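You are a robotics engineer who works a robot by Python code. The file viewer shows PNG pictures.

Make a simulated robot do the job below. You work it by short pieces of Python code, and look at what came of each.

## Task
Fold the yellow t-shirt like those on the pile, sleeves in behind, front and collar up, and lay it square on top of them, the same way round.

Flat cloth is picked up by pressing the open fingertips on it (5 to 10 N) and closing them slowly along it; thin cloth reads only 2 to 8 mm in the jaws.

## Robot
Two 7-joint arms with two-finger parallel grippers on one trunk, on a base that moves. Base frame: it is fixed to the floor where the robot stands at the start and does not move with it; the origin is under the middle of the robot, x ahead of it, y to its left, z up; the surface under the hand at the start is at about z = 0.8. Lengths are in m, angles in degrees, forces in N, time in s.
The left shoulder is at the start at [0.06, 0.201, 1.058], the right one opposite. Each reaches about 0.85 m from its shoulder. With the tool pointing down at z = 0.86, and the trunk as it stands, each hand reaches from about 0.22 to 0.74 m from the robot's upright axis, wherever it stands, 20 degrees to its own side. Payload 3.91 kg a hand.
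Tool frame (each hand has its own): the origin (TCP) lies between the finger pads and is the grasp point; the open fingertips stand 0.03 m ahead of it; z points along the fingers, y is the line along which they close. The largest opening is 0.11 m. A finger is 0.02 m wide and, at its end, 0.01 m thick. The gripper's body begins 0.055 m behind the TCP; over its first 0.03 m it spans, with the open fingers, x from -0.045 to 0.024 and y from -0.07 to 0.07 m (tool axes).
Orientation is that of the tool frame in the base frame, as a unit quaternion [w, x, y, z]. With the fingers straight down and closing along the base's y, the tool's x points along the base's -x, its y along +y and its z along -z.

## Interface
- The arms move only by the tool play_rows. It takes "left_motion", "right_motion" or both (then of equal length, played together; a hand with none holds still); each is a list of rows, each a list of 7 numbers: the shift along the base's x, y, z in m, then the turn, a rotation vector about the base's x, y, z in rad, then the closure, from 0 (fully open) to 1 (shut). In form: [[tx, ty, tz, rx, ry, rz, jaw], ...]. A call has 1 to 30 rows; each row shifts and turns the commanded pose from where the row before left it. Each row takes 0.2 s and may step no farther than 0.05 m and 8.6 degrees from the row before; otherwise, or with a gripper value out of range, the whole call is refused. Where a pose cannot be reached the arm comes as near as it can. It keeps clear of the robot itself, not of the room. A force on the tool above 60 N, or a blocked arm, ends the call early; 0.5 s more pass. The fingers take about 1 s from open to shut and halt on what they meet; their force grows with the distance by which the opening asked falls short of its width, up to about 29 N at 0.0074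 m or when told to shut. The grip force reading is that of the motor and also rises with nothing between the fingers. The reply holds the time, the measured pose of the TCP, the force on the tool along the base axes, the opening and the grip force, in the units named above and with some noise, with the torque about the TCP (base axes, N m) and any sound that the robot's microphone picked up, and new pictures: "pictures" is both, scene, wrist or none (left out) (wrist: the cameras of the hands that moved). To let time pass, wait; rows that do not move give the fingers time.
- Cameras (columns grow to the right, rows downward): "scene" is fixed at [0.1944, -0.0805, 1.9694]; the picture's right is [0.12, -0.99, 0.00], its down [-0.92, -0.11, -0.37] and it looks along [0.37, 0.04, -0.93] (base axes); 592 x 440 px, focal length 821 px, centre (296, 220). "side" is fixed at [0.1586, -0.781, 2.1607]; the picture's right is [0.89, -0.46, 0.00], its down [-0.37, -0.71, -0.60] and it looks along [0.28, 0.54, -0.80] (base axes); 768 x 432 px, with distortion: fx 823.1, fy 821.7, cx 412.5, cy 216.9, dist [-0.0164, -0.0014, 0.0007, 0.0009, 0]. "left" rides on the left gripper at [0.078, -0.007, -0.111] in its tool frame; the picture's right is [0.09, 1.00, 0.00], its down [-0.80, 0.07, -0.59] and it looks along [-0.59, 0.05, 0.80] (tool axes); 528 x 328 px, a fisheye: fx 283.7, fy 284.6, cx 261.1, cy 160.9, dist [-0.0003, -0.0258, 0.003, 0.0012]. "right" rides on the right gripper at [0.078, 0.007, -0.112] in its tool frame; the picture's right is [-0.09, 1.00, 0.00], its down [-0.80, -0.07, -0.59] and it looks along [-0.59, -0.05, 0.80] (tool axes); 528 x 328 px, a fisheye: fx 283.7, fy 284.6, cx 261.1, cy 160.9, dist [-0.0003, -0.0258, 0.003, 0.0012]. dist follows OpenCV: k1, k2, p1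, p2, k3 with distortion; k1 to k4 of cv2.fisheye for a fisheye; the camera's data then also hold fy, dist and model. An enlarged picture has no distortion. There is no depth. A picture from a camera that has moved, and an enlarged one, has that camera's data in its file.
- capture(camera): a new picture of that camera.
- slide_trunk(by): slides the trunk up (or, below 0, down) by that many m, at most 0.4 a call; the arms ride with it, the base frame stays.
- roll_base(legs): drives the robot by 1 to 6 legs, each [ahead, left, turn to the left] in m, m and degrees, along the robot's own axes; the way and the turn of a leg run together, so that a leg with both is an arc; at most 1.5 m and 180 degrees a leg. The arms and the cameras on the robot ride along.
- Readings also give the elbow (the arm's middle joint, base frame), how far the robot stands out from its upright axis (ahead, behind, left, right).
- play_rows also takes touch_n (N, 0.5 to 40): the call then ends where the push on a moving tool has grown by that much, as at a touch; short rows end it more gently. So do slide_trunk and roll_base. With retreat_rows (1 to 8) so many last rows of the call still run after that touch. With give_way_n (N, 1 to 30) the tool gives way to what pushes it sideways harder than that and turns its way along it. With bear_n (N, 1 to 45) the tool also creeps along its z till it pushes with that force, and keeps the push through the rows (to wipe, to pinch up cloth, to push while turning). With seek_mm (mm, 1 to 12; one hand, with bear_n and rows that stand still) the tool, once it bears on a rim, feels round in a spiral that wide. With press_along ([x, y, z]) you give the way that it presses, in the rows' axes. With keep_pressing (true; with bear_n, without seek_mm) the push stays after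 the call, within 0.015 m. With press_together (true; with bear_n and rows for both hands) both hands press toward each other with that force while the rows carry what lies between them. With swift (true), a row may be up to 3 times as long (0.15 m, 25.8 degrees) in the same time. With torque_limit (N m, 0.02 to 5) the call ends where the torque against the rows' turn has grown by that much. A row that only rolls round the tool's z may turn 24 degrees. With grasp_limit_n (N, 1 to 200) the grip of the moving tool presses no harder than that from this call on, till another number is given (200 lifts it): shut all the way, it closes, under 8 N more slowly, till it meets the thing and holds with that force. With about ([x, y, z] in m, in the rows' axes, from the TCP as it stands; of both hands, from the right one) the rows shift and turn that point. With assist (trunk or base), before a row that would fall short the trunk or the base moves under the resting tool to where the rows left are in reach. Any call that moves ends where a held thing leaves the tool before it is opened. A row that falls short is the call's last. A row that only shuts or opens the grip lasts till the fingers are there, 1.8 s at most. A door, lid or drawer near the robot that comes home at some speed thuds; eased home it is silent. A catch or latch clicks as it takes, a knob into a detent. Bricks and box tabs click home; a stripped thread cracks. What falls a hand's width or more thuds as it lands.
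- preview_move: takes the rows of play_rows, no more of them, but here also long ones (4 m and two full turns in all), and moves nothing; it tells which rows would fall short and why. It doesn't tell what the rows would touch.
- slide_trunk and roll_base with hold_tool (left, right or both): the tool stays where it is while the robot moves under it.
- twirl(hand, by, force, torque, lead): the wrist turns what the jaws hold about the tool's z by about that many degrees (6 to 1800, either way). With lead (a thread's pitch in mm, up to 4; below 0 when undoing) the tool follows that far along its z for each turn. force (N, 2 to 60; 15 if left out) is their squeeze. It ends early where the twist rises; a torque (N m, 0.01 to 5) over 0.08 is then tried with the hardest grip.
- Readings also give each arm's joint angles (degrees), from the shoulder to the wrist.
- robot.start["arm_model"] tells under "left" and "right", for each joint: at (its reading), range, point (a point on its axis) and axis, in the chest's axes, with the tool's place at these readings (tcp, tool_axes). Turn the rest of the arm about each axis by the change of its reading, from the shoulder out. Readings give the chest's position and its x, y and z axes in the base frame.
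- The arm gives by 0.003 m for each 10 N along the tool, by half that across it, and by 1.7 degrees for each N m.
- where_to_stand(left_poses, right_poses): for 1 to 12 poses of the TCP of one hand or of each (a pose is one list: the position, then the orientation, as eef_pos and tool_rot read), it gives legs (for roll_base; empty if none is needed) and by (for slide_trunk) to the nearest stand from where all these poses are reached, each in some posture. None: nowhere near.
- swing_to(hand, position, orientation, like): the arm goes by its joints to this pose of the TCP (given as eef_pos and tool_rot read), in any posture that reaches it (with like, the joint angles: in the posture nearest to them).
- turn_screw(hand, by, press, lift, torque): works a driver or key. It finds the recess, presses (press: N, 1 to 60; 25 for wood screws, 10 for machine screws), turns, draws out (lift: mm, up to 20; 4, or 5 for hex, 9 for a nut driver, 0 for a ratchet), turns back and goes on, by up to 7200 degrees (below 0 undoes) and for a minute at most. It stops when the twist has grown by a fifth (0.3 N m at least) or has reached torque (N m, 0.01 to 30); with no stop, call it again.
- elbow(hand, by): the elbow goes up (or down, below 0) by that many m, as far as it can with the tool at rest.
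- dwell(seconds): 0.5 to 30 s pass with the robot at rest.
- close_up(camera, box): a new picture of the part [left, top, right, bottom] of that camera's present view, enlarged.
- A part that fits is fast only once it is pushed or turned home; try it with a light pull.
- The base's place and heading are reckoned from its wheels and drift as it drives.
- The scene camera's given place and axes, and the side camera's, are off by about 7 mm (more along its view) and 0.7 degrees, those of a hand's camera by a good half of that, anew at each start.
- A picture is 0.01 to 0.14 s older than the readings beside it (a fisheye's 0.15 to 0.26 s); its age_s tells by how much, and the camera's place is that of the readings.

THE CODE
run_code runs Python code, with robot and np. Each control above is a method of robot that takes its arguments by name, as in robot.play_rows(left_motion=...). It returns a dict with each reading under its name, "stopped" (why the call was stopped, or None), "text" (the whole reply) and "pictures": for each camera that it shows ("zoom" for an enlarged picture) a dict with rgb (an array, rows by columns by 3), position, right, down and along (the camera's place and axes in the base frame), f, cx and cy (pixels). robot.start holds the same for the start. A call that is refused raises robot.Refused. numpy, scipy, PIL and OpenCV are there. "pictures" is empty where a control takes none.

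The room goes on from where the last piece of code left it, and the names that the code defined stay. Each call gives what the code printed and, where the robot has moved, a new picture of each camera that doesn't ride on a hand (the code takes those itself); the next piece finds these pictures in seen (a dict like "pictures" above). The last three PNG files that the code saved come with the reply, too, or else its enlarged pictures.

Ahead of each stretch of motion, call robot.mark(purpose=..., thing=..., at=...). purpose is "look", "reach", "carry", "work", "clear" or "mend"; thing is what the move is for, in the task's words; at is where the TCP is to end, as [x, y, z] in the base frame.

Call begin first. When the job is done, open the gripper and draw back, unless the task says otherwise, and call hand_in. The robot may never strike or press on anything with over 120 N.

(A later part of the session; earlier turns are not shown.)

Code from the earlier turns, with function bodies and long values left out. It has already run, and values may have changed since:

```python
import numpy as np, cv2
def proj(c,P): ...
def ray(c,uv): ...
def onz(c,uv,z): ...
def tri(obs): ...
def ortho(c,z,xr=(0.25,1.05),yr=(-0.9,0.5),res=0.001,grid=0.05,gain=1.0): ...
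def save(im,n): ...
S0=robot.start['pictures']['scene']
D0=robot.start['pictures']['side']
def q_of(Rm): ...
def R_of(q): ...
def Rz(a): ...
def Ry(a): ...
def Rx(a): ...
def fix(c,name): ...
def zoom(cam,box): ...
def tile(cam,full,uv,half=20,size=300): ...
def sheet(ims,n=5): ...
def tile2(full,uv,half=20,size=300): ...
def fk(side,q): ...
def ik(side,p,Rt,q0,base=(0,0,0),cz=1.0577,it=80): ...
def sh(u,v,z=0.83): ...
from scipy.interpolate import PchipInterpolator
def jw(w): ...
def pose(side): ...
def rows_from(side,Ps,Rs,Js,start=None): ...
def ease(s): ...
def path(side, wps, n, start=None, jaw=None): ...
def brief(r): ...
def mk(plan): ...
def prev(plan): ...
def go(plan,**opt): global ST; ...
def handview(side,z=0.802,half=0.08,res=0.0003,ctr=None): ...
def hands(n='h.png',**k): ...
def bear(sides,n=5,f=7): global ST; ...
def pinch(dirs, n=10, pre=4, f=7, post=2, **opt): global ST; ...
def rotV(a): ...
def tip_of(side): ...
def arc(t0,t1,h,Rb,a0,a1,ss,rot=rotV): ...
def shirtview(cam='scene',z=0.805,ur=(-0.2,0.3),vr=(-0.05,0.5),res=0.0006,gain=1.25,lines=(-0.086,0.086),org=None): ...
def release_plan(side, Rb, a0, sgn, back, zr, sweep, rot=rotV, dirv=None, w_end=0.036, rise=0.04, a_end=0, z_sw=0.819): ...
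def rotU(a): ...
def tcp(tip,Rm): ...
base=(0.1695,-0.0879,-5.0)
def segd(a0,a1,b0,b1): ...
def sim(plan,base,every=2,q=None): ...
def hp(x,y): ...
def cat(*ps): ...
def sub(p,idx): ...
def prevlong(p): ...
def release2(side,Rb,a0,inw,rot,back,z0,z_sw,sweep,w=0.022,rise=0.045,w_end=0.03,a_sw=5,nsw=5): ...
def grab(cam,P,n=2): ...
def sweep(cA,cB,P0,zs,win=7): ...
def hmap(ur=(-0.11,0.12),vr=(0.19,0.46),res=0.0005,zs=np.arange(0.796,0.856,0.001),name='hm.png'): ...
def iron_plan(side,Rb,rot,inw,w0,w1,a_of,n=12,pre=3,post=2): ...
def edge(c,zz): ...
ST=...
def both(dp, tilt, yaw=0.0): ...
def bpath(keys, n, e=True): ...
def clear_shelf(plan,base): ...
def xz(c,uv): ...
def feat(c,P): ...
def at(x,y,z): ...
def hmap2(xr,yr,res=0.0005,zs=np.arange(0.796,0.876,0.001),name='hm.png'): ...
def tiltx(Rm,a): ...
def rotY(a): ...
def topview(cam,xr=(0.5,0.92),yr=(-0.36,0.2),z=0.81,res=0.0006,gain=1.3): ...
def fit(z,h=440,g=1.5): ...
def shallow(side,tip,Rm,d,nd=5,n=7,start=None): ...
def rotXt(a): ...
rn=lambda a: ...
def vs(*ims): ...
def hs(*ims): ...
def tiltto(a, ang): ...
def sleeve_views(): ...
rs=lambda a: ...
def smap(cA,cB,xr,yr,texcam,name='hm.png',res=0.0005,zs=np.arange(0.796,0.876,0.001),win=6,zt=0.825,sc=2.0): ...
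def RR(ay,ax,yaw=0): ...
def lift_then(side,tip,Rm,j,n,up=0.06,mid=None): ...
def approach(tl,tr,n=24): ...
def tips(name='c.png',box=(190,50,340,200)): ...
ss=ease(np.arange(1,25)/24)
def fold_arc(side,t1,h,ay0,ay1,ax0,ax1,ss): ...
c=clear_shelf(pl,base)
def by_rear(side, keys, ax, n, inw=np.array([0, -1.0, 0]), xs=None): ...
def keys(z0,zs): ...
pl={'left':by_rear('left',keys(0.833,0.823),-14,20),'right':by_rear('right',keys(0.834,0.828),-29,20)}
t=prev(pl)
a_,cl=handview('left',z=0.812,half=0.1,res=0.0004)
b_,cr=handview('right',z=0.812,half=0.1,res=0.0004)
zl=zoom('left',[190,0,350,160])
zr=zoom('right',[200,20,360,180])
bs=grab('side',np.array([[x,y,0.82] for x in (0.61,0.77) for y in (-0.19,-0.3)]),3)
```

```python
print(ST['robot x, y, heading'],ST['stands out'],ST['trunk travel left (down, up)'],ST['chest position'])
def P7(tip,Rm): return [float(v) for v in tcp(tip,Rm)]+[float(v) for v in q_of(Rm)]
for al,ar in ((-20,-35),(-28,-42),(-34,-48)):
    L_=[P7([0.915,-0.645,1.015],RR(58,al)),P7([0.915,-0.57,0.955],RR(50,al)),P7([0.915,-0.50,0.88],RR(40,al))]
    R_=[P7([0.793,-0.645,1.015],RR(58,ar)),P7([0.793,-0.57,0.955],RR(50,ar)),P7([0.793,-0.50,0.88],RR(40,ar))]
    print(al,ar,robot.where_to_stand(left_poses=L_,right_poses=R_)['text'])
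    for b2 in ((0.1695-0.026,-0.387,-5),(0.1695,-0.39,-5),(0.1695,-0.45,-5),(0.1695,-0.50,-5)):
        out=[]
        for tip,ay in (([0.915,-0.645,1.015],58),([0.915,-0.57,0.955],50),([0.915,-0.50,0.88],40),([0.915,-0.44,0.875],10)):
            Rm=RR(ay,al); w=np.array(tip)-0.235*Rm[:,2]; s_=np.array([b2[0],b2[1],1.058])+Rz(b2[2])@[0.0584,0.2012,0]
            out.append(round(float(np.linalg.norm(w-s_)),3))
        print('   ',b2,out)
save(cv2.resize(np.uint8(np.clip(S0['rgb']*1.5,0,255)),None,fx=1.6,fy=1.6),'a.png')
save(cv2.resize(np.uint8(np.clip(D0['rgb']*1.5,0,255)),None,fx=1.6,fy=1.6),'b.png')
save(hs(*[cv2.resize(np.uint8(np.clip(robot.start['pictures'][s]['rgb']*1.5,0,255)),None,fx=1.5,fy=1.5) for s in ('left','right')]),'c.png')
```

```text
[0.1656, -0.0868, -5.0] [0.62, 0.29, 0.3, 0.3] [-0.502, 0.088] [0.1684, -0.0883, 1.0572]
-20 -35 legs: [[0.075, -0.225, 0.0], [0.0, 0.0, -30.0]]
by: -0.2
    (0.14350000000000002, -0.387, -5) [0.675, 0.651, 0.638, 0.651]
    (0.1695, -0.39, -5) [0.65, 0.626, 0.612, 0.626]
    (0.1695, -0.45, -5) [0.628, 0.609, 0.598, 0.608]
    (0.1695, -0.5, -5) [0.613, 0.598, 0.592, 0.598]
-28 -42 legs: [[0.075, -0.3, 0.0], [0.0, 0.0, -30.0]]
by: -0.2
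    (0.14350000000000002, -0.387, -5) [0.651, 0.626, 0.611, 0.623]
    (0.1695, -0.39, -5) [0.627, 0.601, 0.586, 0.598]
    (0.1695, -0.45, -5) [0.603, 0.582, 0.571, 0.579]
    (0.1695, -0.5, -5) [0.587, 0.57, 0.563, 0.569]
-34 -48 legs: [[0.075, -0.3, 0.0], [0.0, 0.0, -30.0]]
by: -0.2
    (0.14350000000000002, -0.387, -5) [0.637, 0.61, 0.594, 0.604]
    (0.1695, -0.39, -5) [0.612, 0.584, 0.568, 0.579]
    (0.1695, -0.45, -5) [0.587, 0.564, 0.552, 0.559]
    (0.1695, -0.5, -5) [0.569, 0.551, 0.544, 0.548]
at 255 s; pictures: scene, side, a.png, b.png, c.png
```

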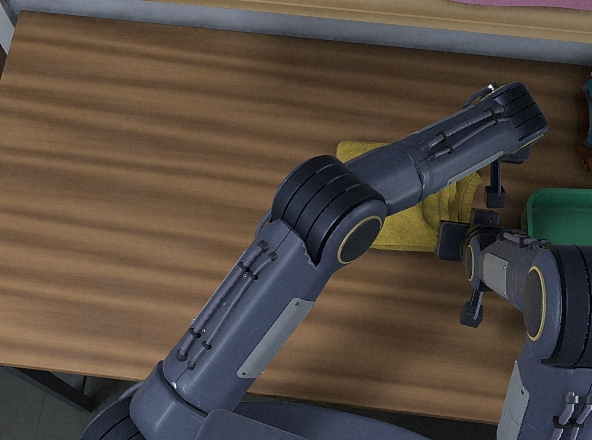

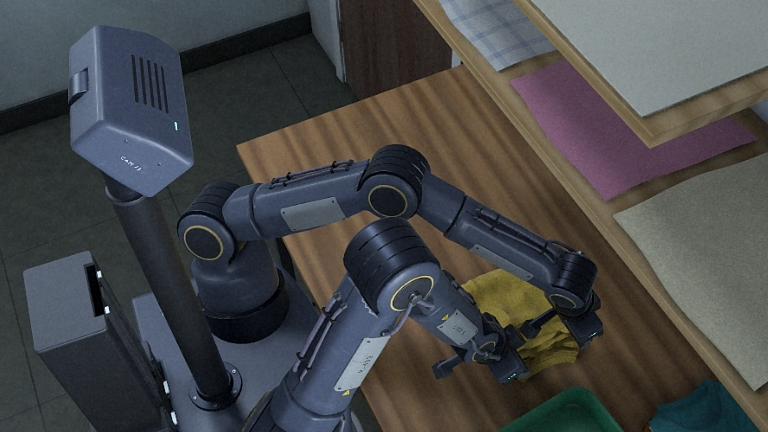

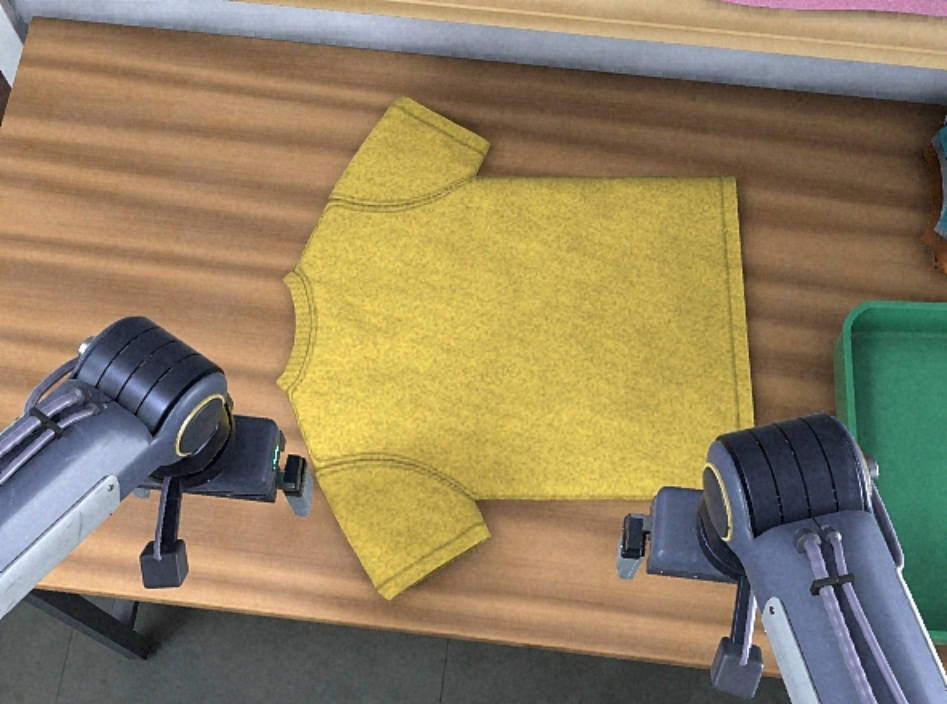

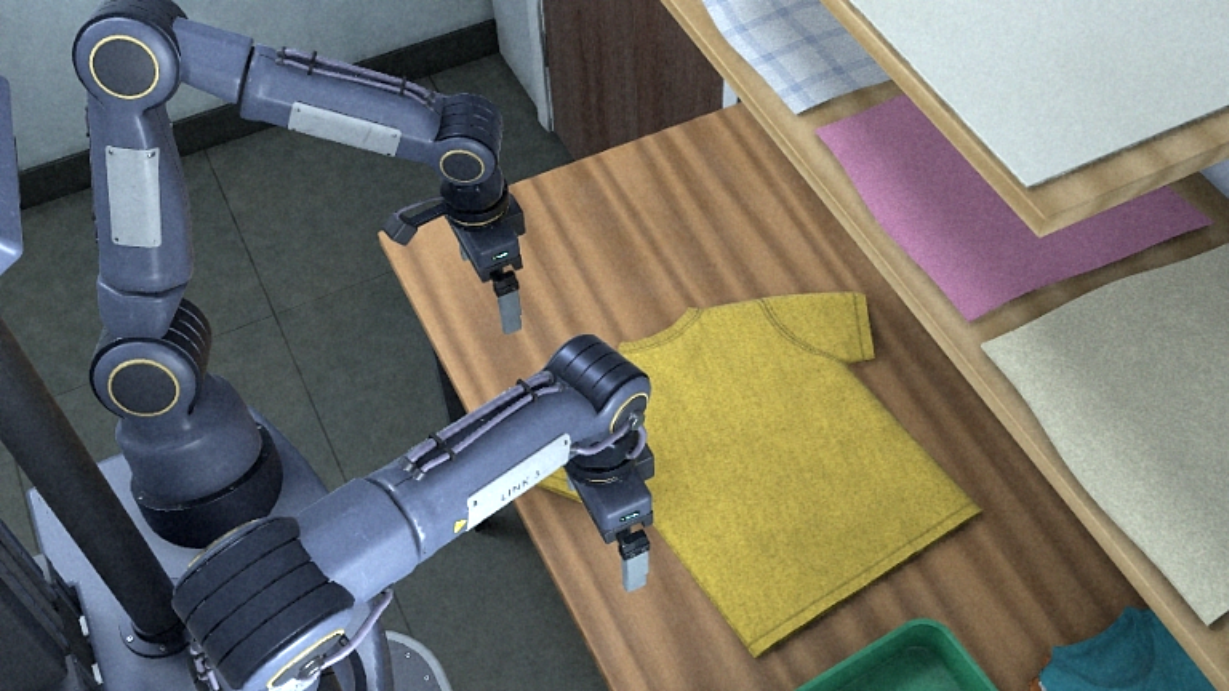

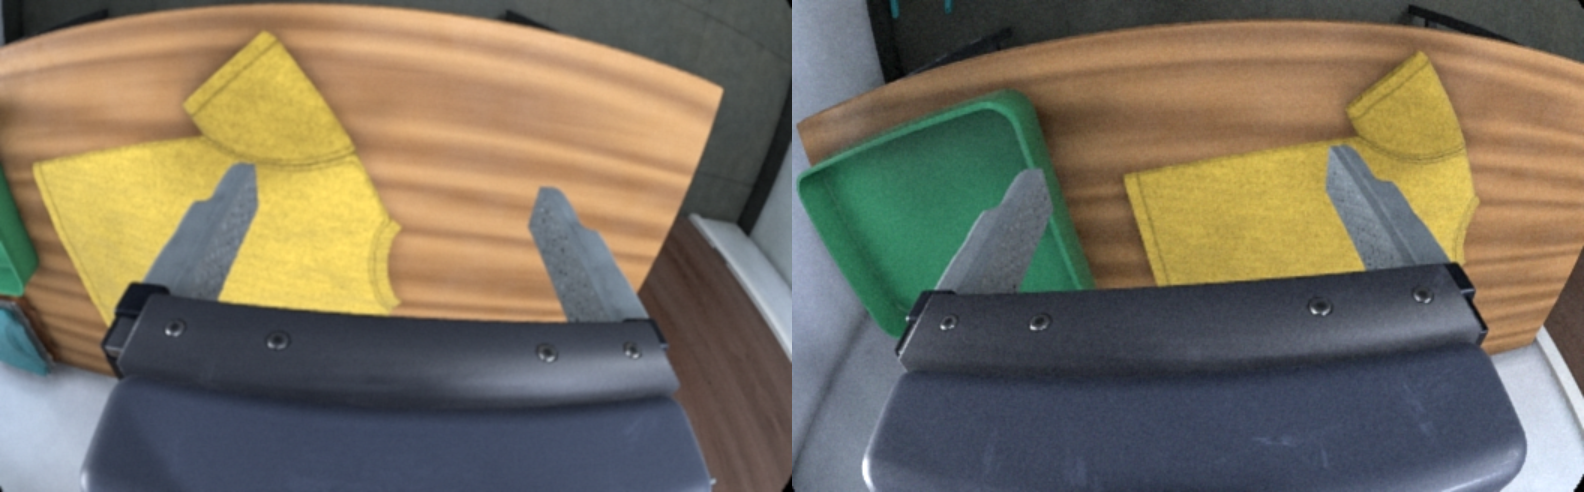

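```python
c=fix(robot.start['pictures']['right'],'right')
save(cv2.resize(np.uint8(np.clip((c['rgb'][:110,:180]/255.)**0.55*300,0,255)),None,fx=7,fy=7,interpolation=cv2.INTER_CUBIC),'c.png')
for nm,uv in [('teal1',(68,10)),('teal2',(104,8)),('base board a',(60,5)),('base board b',(66,30)),('base board c',(70,52)),('leg foot',(143,22))]:
    print(nm,[np.round(onz(c,np.array(uv,float),z),3).tolist() for z in (0,0.1,0.3)])
print(c['position'])
im=ortho(dict(c,rgb=np.uint8(np.clip((c['rgb']/255.)**0.55*300,0,255))),0.0,(-0.2,0.8),(-1.3,0.0),0.0015,grid=0.1); save(im,'a.png')
```

```text
teal1 [[0.243, -1.116, 0.0], [0.249, -1.041, 0.1], [0.261, -0.89, 0.3]]
teal2 [[0.301, -0.908, 0.0], [0.302, -0.85, 0.1], [0.305, -0.733, 0.3]]
base board a [[0.2, -1.161, 0.0], [0.209, -1.082, 0.1], [0.228, -0.924, 0.3]]
base board b [[0.339, -1.158, 0.0], [0.337, -1.079, 0.1], [0.333, -0.922, 0.3]]
base board c [[0.457, -1.169, 0.0], [0.446, -1.089, 0.1], [0.422, -0.93, 0.3]]
leg foot [[0.418, -0.727, 0.0], [0.41, -0.684, 0.1], [0.393, -0.598, 0.3]]
[ 0.3157171  -0.20425801  1.21080958]
at 255 s; pictures: c.png, a.png
```

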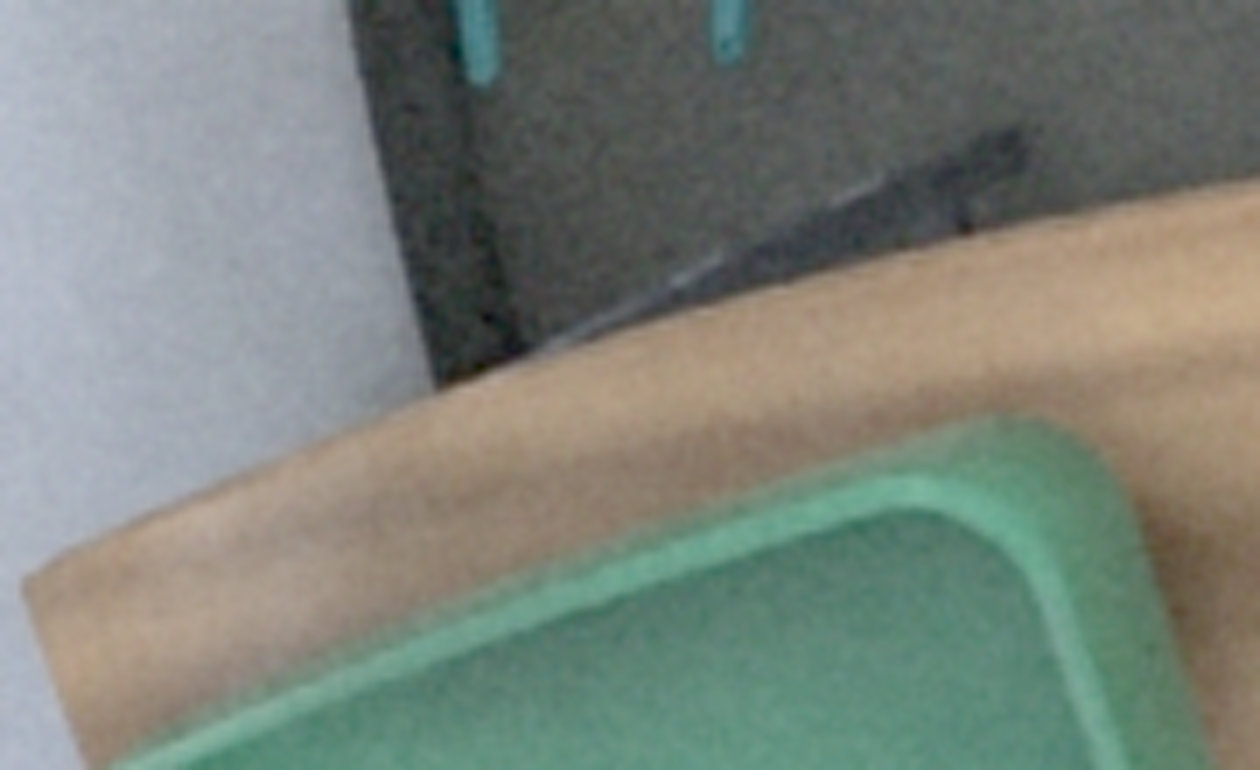

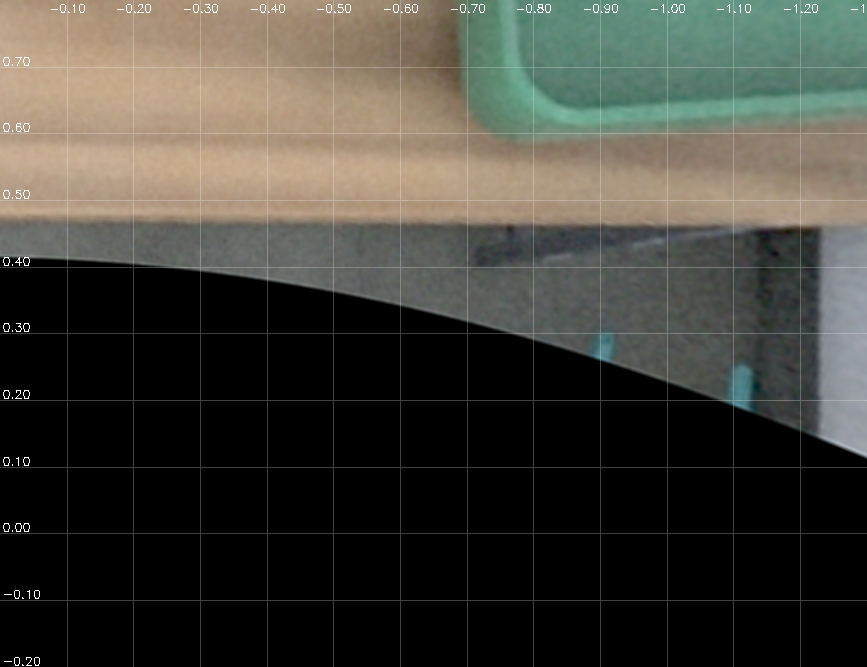

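```python
print(robot.start['stands out'])
print([l for l in robot.start['text'].split('\n') if not l.startswith(('left_','right_','arm_model'))][:20])
c=fix(D0,'side'); g=dict(c,rgb=np.uint8(np.clip((c['rgb']/255.)**0.7*290,0,255)))
ims=[ortho(g,z,(-0.35,0.6),(-0.45,0.6),0.002,grid=0.1) for z in (0.15,0.3)]
save(hs(*ims),'a.png')
c=fix(robot.capture(camera='side')['pictures']['side'],'side'); g=dict(c,rgb=np.uint8(np.clip((c['rgb']/255.)**0.7*290,0,255)))
save(hs(*[ortho(g,z,(-0.1,0.6),(-0.45,0.4),0.0015,grid=0.1) for z in (0.3,0.8)]),'b.png')
```

```text
[0.47, 0.29, 0.35, 0.38]
['time: 0.0', 'trunk travel left (down, up): [-0.502, 0.088]', 'robot x, y, heading: [-0.0001, 0.0006, -0.1]', 'stands out: [0.47, 0.29, 0.35, 0.38]', 'chest position: [0.0016, -0.0002, 1.0577]', 'chest axes: [[1.0, 0.0, -0.0015], [0.0, 1.0, 0.0002], [0.0015, -0.0002, 1.0]]']
at 255 s; pictures: a.png, b.png
```

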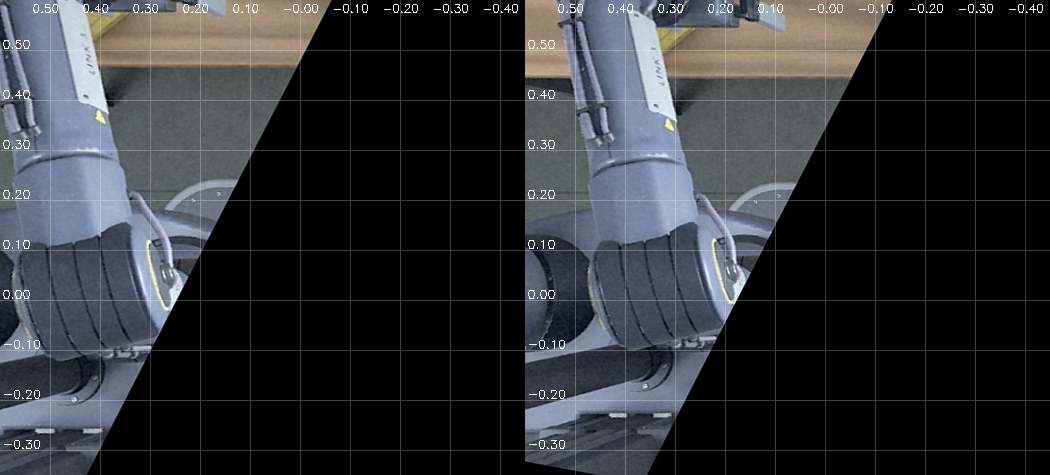

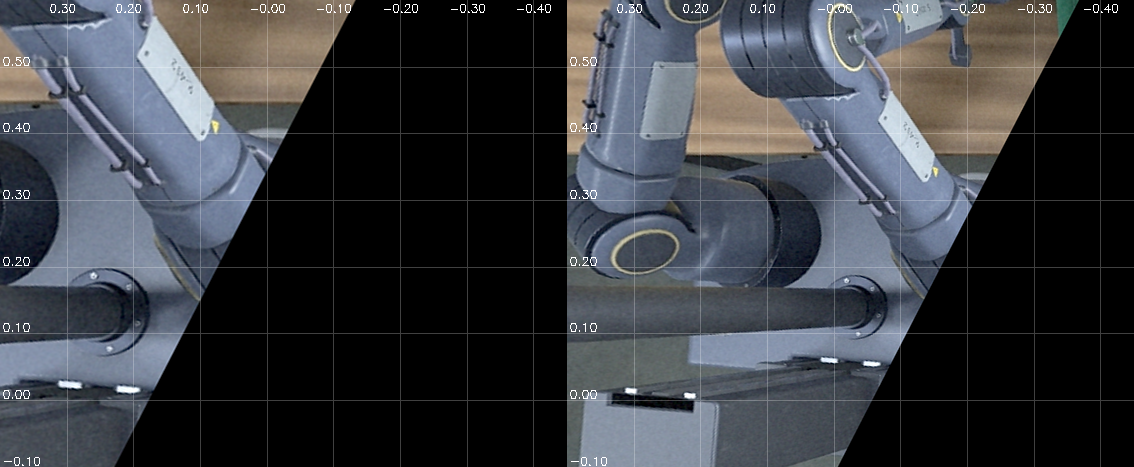

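```python
RLc=RR(-8.5,-14); RRc=RR(-8.5,-29); wc=0.069
gl=tcp([0.7495,-0.2510,0.836],RLc); gr=tcp([0.6285,-0.2525,0.838],RRc)
pl={'left':path('left',[(1,gl,RLc,jw(wc))],5),'right':path('right',[(1,gr,RRc,jw(wc))],5)}
t=prev(pl); assert 'every row' in t
robot.mark(purpose='reach',thing='collar end of the folded yellow t-shirt',at=[float(v) for v in gr-[0,0,0.026]])
r=go(pl)
a_,cl=handview('left',z=0.808,half=0.075,res=0.0003); b_,cr=handview('right',z=0.808,half=0.075,res=0.0003); save(vs(a_,b_),'c.png')
bs=grab('side',np.array([[x,y,0.85] for x in (0.5,0.77) for y in (-0.2,-0.38)]),1); save(cv2.resize(np.uint8(np.clip(bs['rgb']*1.5,0,255)),None,fx=1.6,fy=1.6,interpolation=cv2.INTER_CUBIC),'b.png')
```

```text
preview: every row is in reach
t 256.2 stopped None
left [ 0.7424 -0.2557  0.8652] uv 0.0531 0.0069 z_t [ 0.24   0.151 -0.959] F [0.2, -0.5, -0.2] w 0.0692 g 0.1 q [-37.3, 78.7, -6.3, 47.2, -29.1, 63.8, 52.8] elb [0.492, -0.08, 1.188]
right [ 0.6147 -0.2575  0.8636] uv -0.074 0.0194 z_t [ 0.478  0.132 -0.868] F [-0.4, -0.4, 0.1] w 0.069 g 0.1 q [-23.2, 39.3, -21.0, 123.9, -5.9, -7.9, 7.9] elb [0.403, -0.321, 1.332]
  > left joints allow a turn about the tool's z of: [230.0, -130.0]
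  > right joints allow a turn about the tool's z of: [300.0, -230.0]
at 256 s; pictures: scene, side, c.png, b.png
```

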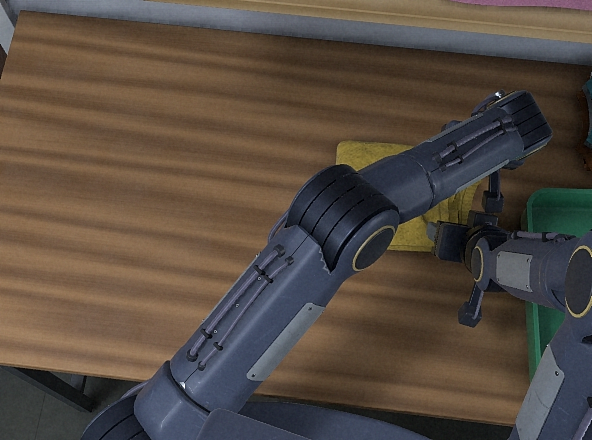

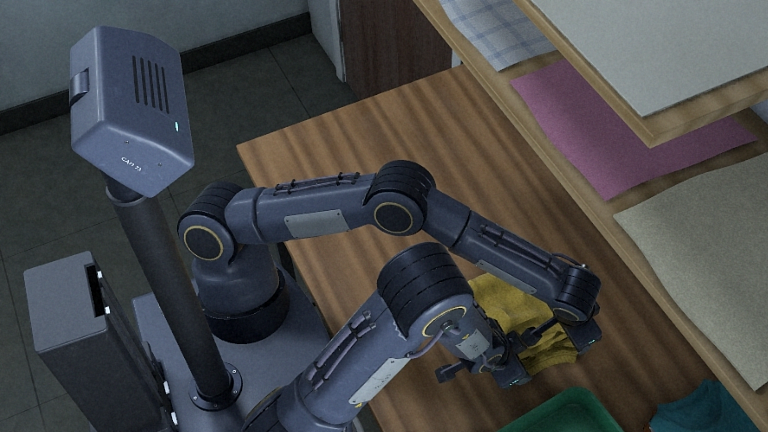

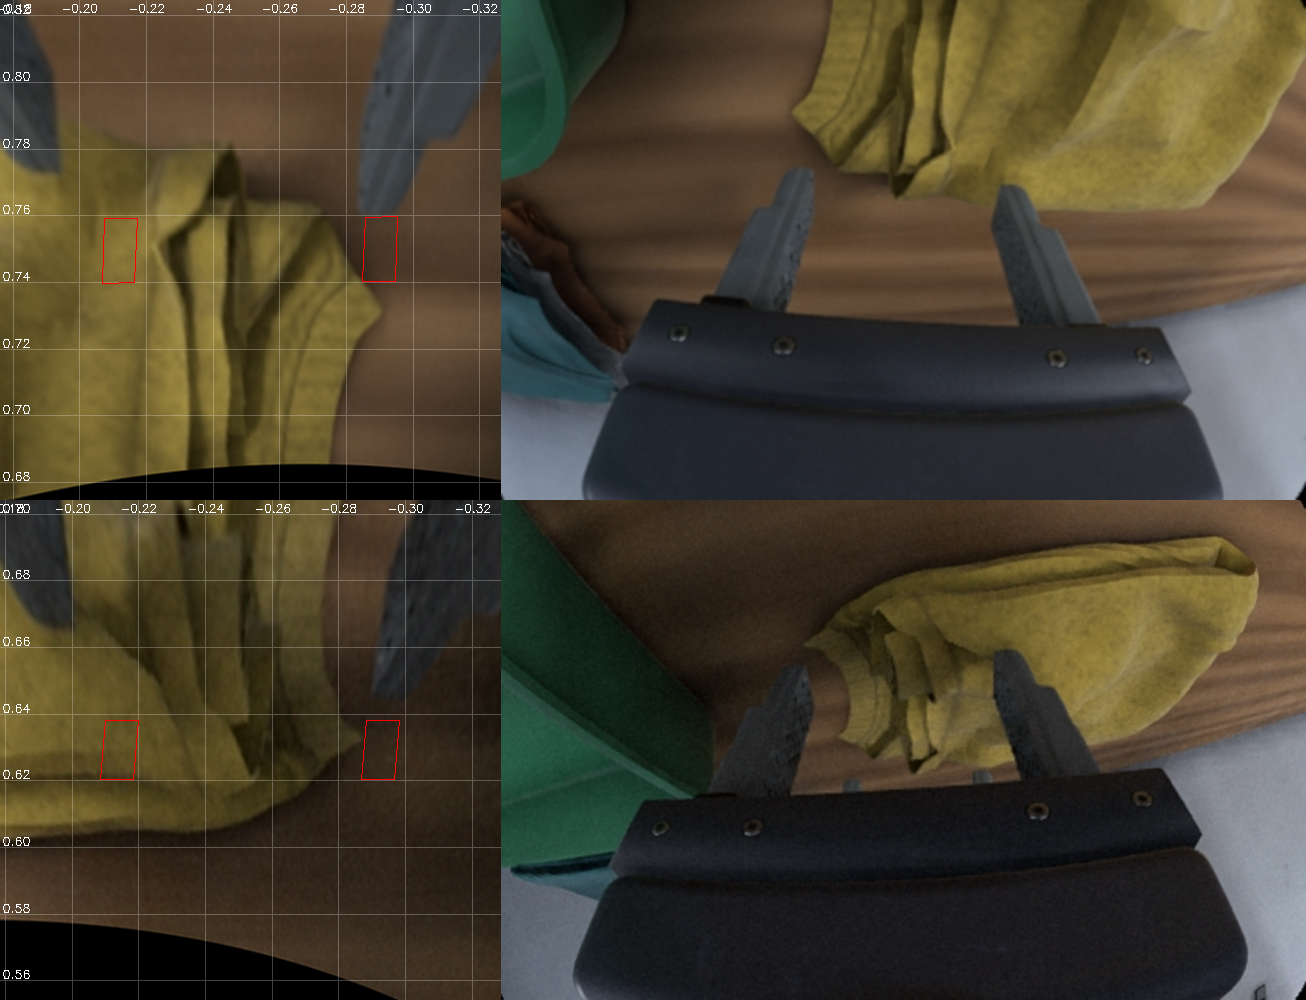

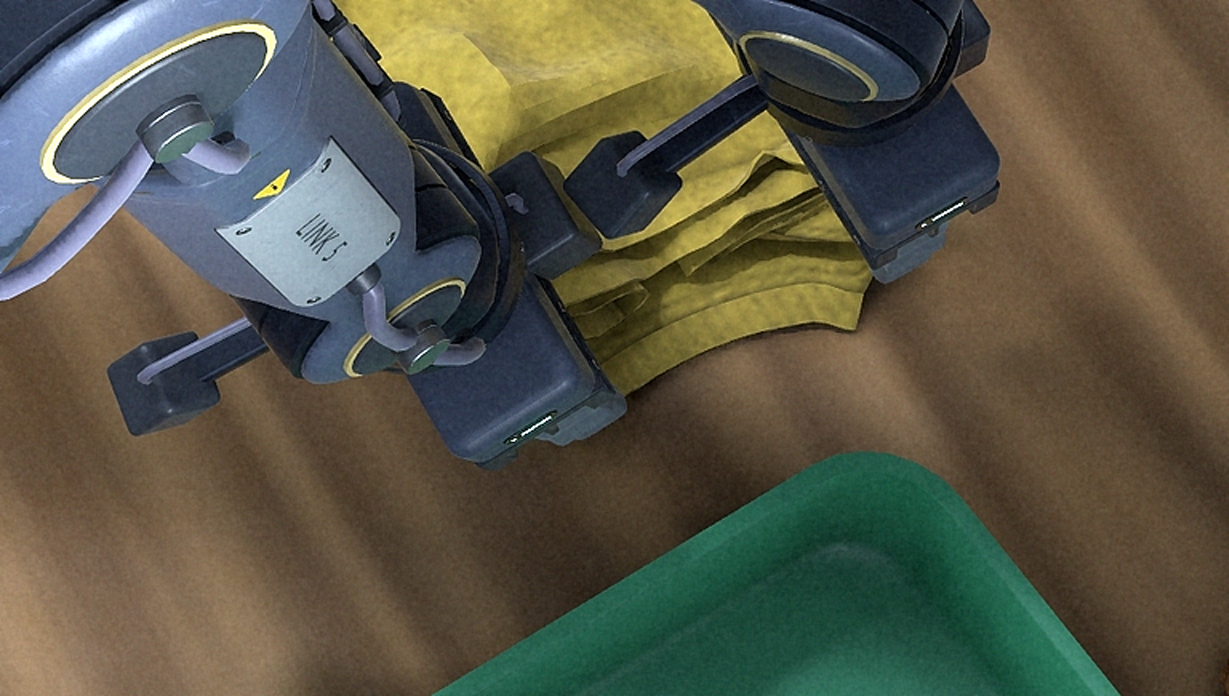

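```python
gl=tcp([0.7490,-0.2510,0.8115],RLc); gr=tcp([0.6290,-0.2525,0.8135],RRc)
pl={'left':path('left',[(1,gl,RLc,jw(wc))],4),'right':path('right',[(1,gr,RRc,jw(wc))],4)}
r=go(pl)
pinch({'left':[0,0.012,0],'right':[0,0.012,0]},n=13,pre=3,f=8,press_along=[0,0,-1])
tips(box=(170,20,350,200))
bs=grab('side',np.array([[x,y,0.82] for x in (0.59,0.79) for y in (-0.05,-0.3)]),2); save(cv2.resize(np.uint8(np.clip(bs['rgb']*1.6,0,255)),None,fx=1.8,fy=1.8,interpolation=cv2.INTER_CUBIC),'b.png')
a_,cl=handview('left',z=0.815,half=0.1,res=0.0004); b_,cr=handview('right',z=0.815,half=0.1,res=0.0004); save(vs(a_,b_),'a.png')
print(tip_of('left'),tip_of('right'))
```

```text
t 257.4 stopped None
left [ 0.7419 -0.2555  0.8401] uv 0.0526 0.0072 z_t [ 0.239  0.14  -0.961] F [0.4, -0.4, 0.3] w 0.0692 g 0.1 q [-36.6, 80.6, -6.5, 48.0, -29.2, 60.7, 53.1] elb [0.496, -0.082, 1.177]
right [ 0.6145 -0.2566  0.84  ] uv -0.0741 0.0203 z_t [ 0.487  0.134 -0.863] F [-0.7, -0.3, 0.0] w 0.069 g 0.1 q [-20.7, 43.6, -19.6, 123.8, -6.3, -13.1, 8.0] elb [0.425, -0.319, 1.316]
  > left joints allow a turn about the tool's z of: [230.0, -130.0]
  > right joints allow a turn about the tool's z of: [300.0, -170.0]
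t 263.7 stopped None
left [ 0.7419 -0.2463  0.8369] uv 0.0537 0.0163 z_t [ 0.247  0.139 -0.959] F [0.0, -1.3, 8.6] w 0.0087 g 29.1 q [-36.2, 79.6, -7.0, 50.5, -29.6, 58.7, 53.3] elb [0.497, -0.078, 1.182]
right [ 0.6149 -0.2459  0.8362] uv -0.0725 0.0309 z_t [ 0.495  0.132 -0.859] F [-0.2, -2.7, 7.5] w 0.0074 g 25.8 q [-22.9, 45.5, -20.2, 123.7, -4.2, -14.8, 8.4] elb [0.43, -0.306, 1.312]
  > left joints allow a turn about the tool's z of: [230.0, -140.0]
  > right joints allow a turn about the tool's z of: [300.0, -160.0]
[ 0.74931148 -0.24211584  0.80813261] [ 0.62973508 -0.24192662  0.81042923]
at 264 s; pictures: scene, side, c.png, b.png, a.png
```

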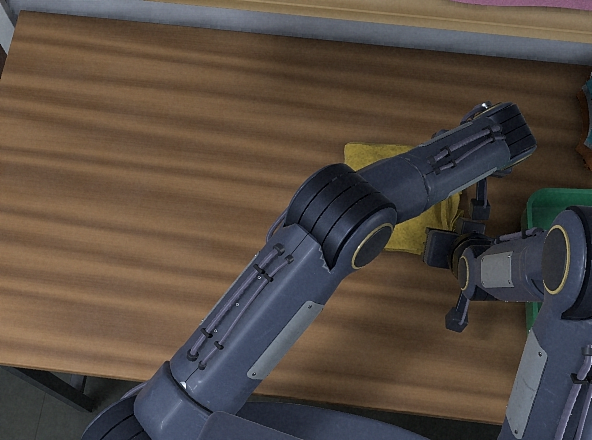

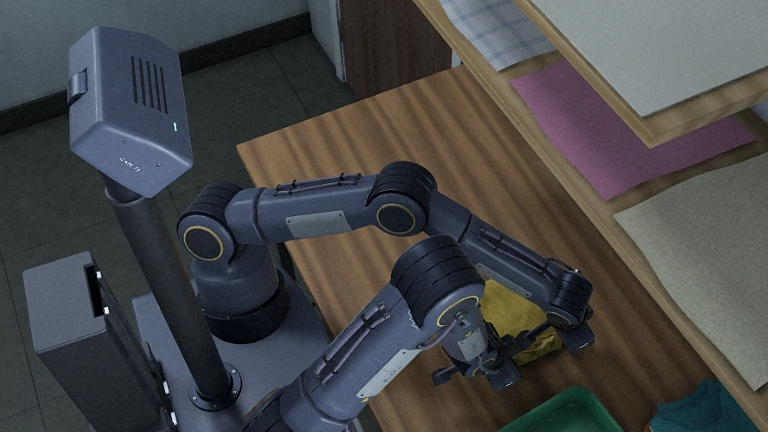

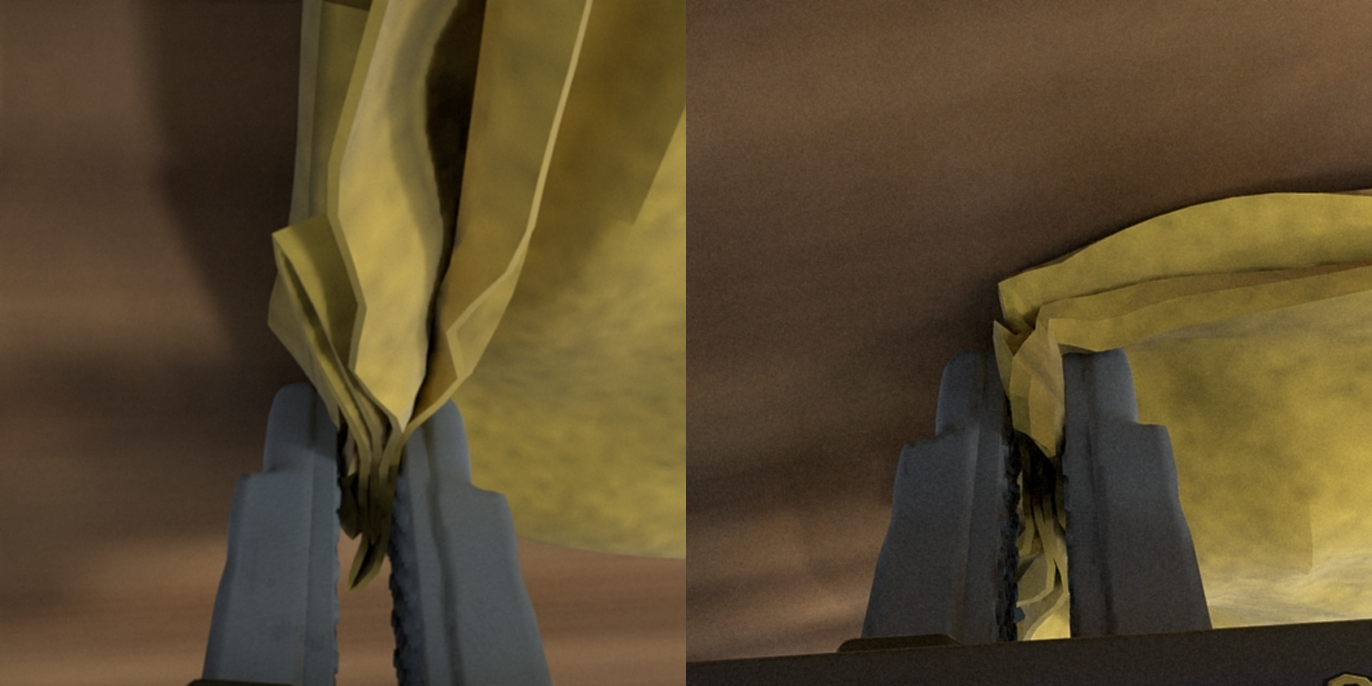

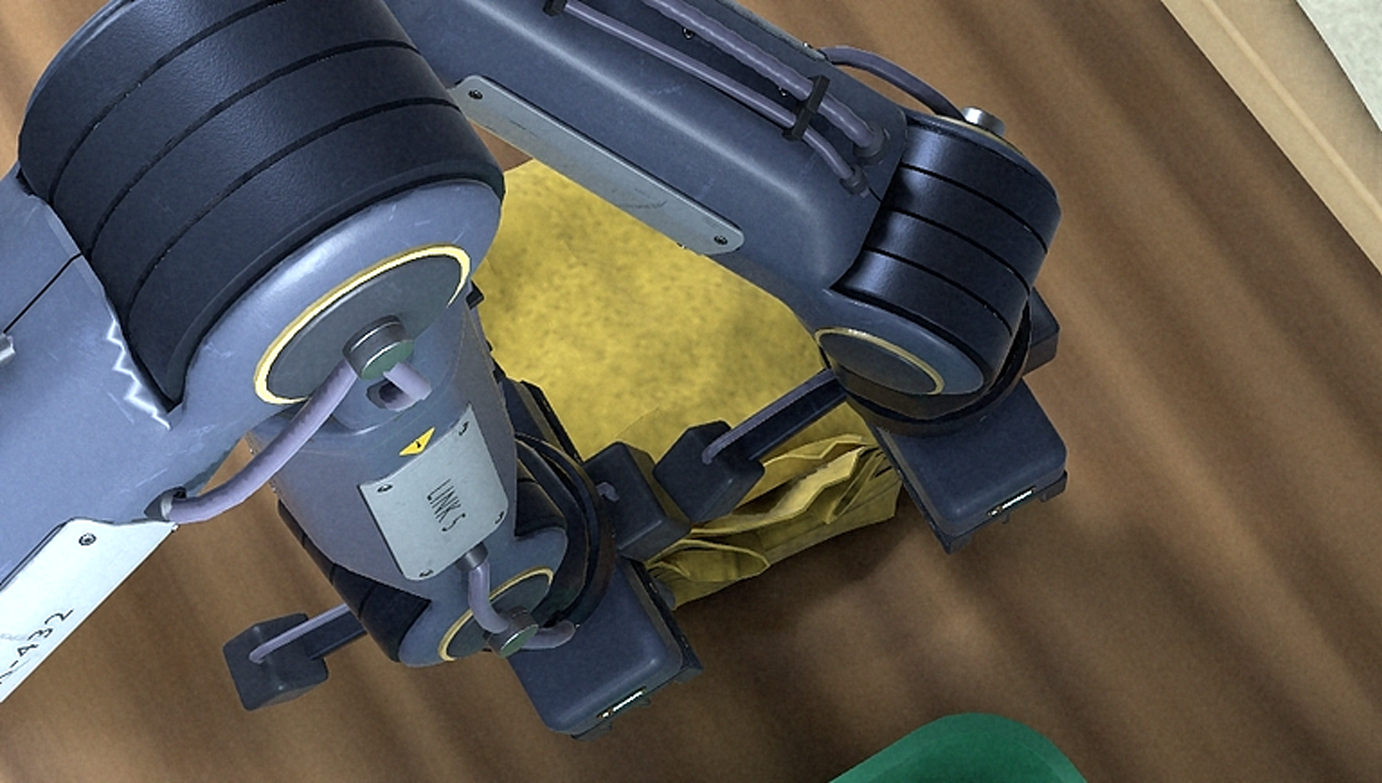

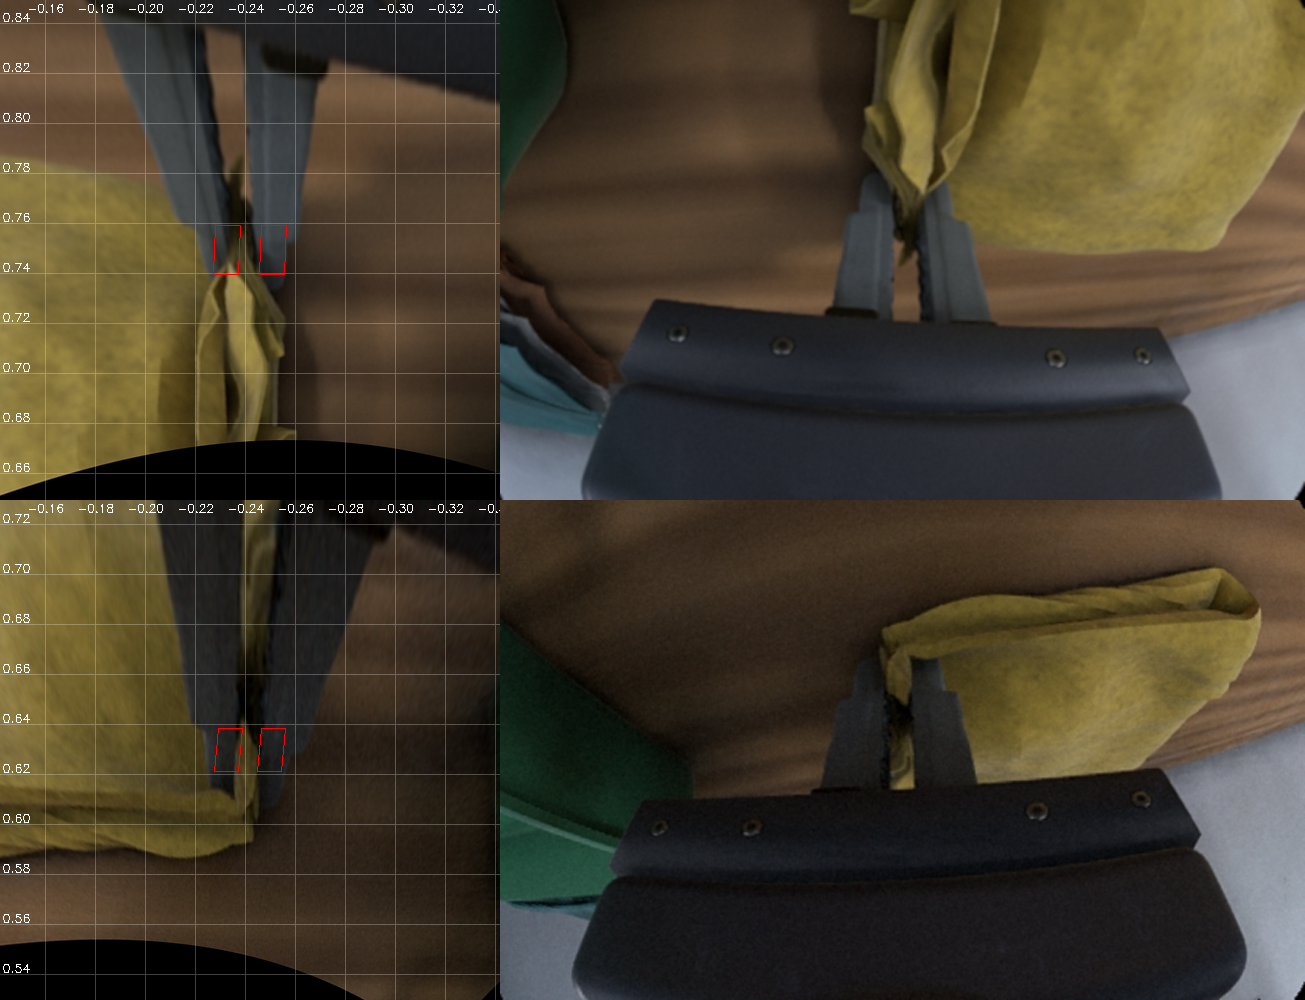

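```python
TL0=tip_of('left'); TR0=tip_of('right'); DX=TL0[0]-TR0[0]; print(DX)
def duo(keys,n,j=1.0):
    # keys: (t, x of mid point, y, z, lean toward +y, side lean left, side lean right)
    out={}
    for s,sg,c in (('left',1,5),('right',-1,6)):
        out[s]=path(s,[(k[0],tcp([k[1]+sg*DX/2,k[2],k[3]],RR(k[4],k[c])),RR(k[4],k[c]),j) for k in keys],n)
    return out
pl=duo([(0.18,0.6885,-0.232,0.855,-4,-15,-30),(0.42,0.684,-0.215,0.925,12,-18,-33),(0.72,0.675,-0.212,1.005,36,-23,-38),(1,0.670,-0.228,1.066,57,-26,-41)],18)
prev(pl); q=sim(pl,base,3); clear_shelf(pl,base)
```

```text
0.11957640367940547
preview: every row is in reach
0 gap 0.139 ('l', [-36.0, 79.0, -7.0, 52.0, -29.0, 58.0, 53.0], 'e 0.000', 'elb', [0.5, -0.08, 1.19], 'wr', [0.69, -0.27, 1.04]) ('r', [-25.0, 45.0, -21.0, 124.0, -3.0, -14.0, 8.0], 'e 0.000', 'elb', [0.43, -0.3, 1.32], 'wr', [0.51, -0.27, 1.02])
3 gap 0.139 ('l', [-36.0, 72.0, -6.0, 58.0, -29.0, 56.0, 53.0], 'e 0.000', 'elb', [0.49, -0.05, 1.22], 'wr', [0.69, -0.25, 1.08]) ('r', [-38.0, 42.0, -30.0, 124.0, 2.0, -7.0, 8.0], 'e 0.000', 'elb', [0.39, -0.27, 1.34], 'wr', [0.51, -0.25, 1.05])
6 gap 0.138 ('l', [-32.0, 58.0, -3.0, 72.0, -27.0, 44.0, 52.0], 'e 0.000', 'elb', [0.48, 0.01, 1.28], 'wr', [0.68, -0.19, 1.13]) ('r', [-68.0, 48.0, -54.0, 123.0, 9.0, 5.0, 10.0], 'e 0.000', 'elb', [0.31, -0.16, 1.35], 'wr', [0.5, -0.19, 1.1])
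9 gap 0.135 ('l', [-24.0, 46.0, 4.0, 84.0, -22.0, 31.0, 49.0], 'e 0.000', 'elb', [0.46, 0.08, 1.31], 'wr', [0.66, -0.12, 1.17]) ('r', [-89.0, 59.0, -70.0, 120.0, 7.0, 19.0, 13.0], 'e 0.000', 'elb', [0.23, -0.08, 1.32], 'wr', [0.48, -0.13, 1.14])
12 gap 0.133 ('l', [-13.0, 39.0, 15.0, 92.0, -14.0, 19.0, 44.0], 'e 0.000', 'elb', [0.45, 0.13, 1.32], 'wr', [0.64, -0.08, 1.18]) ('r', [-99.0, 69.0, -79.0, 117.0, 1.0, 28.0, 14.0], 'e 0.000', 'elb', [0.19, -0.04, 1.28], 'wr', [0.47, -0.1, 1.16])
15 gap 0.131 ('l', [-3.0, 38.0, 27.0, 96.0, -9.0, 11.0, 40.0], 'e 0.000', 'elb', [0.46, 0.17, 1.31], 'wr', [0.63, -0.06, 1.18]) ('r', [-102.0, 74.0, -83.0, 116.0, -4.0, 31.0, 12.0], 'e 0.000', 'elb', [0.17, -0.02, 1.25], 'wr', [0.46, -0.08, 1.16])
17 gap 0.131 ('l', [1.0, 39.0, 33.0, 97.0, -8.0, 7.0, 38.0], 'e 0.000', 'elb', [0.46, 0.18, 1.3], 'wr', [0.63, -0.05, 1.18]) ('r', [-103.0, 77.0, -84.0, 117.0, -7.0, 31.0, 11.0], 'e 0.000', 'elb', [0.16, -0.01, 1.24], 'wr', [0.46, -0.08, 1.16])
link axes to shelf: 0.100
at 264 s; pictures: scene, side
```

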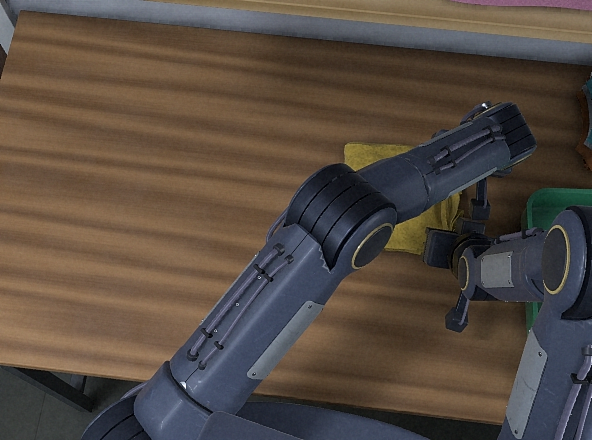

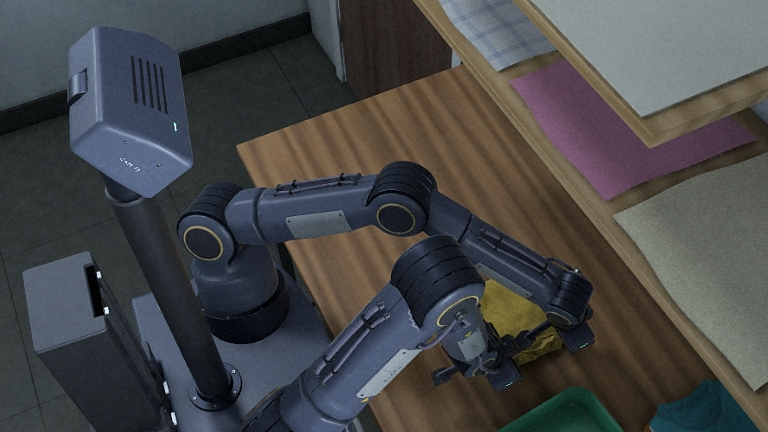

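```python
pl=duo([(0.18,0.6890,-0.233,0.855,-4,-14.5,-29.5),(0.42,0.687,-0.218,0.925,12,-16,-31),(0.72,0.682,-0.218,1.005,36,-19,-34),(1,0.678,-0.240,1.066,56,-21,-36)],18)
t=prev(pl); c=clear_shelf(pl,base)
assert 'every row' in t and c>0.085
robot.mark(purpose='carry',thing='folded yellow t-shirt',at=[float(v) for v in pl['right'][0][-1]])
r=go(pl)
bs=grab('side',np.array([[x,y,z] for x in (0.56,0.8) for y in (-0.2,-0.32) for z in (0.84,1.1)]),2); save(cv2.resize(np.uint8(np.clip(bs['rgb']*1.5,0,255)),None,fx=1.8,fy=1.8,interpolation=cv2.INTER_CUBIC),'b.png')
def raws(name='c.png',g=1.3,sc=1.6):
    cs={s:fix(robot.capture(camera=s)['pictures'][s],s) for s in ('left','right')}
    save(hs(*[cv2.resize(np.uint8(np.clip(cs[s]['rgb']*g,0,255)),None,fx=sc,fy=sc,interpolation=cv2.INTER_CUBIC) for s in cs]),name); return cs
CS=raws()
print(tip_of('left'),tip_of('right'))
```

```text
preview: every row is in reach
link axes to shelf: 0.088
t 268.5 stopped None
left [ 0.7277 -0.2122  1.0791] uv 0.0433 0.0518 z_t [ 0.339 -0.779 -0.528] F [1.0, 1.8, 1.5] w 0.0076 g 27.0 q [2.1, 42.2, 34.6, 89.6, -1.7, 17.7, 29.9] elb [0.477, 0.181, 1.291]
right [ 0.5993 -0.219   1.0768] uv -0.085 0.0593 z_t [ 0.587 -0.669 -0.455] F [-2.7, -2.3, -2.6] w 0.0068 g 23.8 q [-88.3, 48.7, -57.1, 112.9, -52.8, 51.3, 47.6] elb [0.23, -0.132, 1.355]
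  > left joints allow a turn about the tool's z of: [250.0, -190.0]
  > right joints allow a turn about the tool's z of: [10.0, -230.0]
[ 0.73788261 -0.23556363  1.06327422] [ 0.61692133 -0.23907471  1.06314369]
at 270 s; pictures: scene, side, b.png, c.png
```

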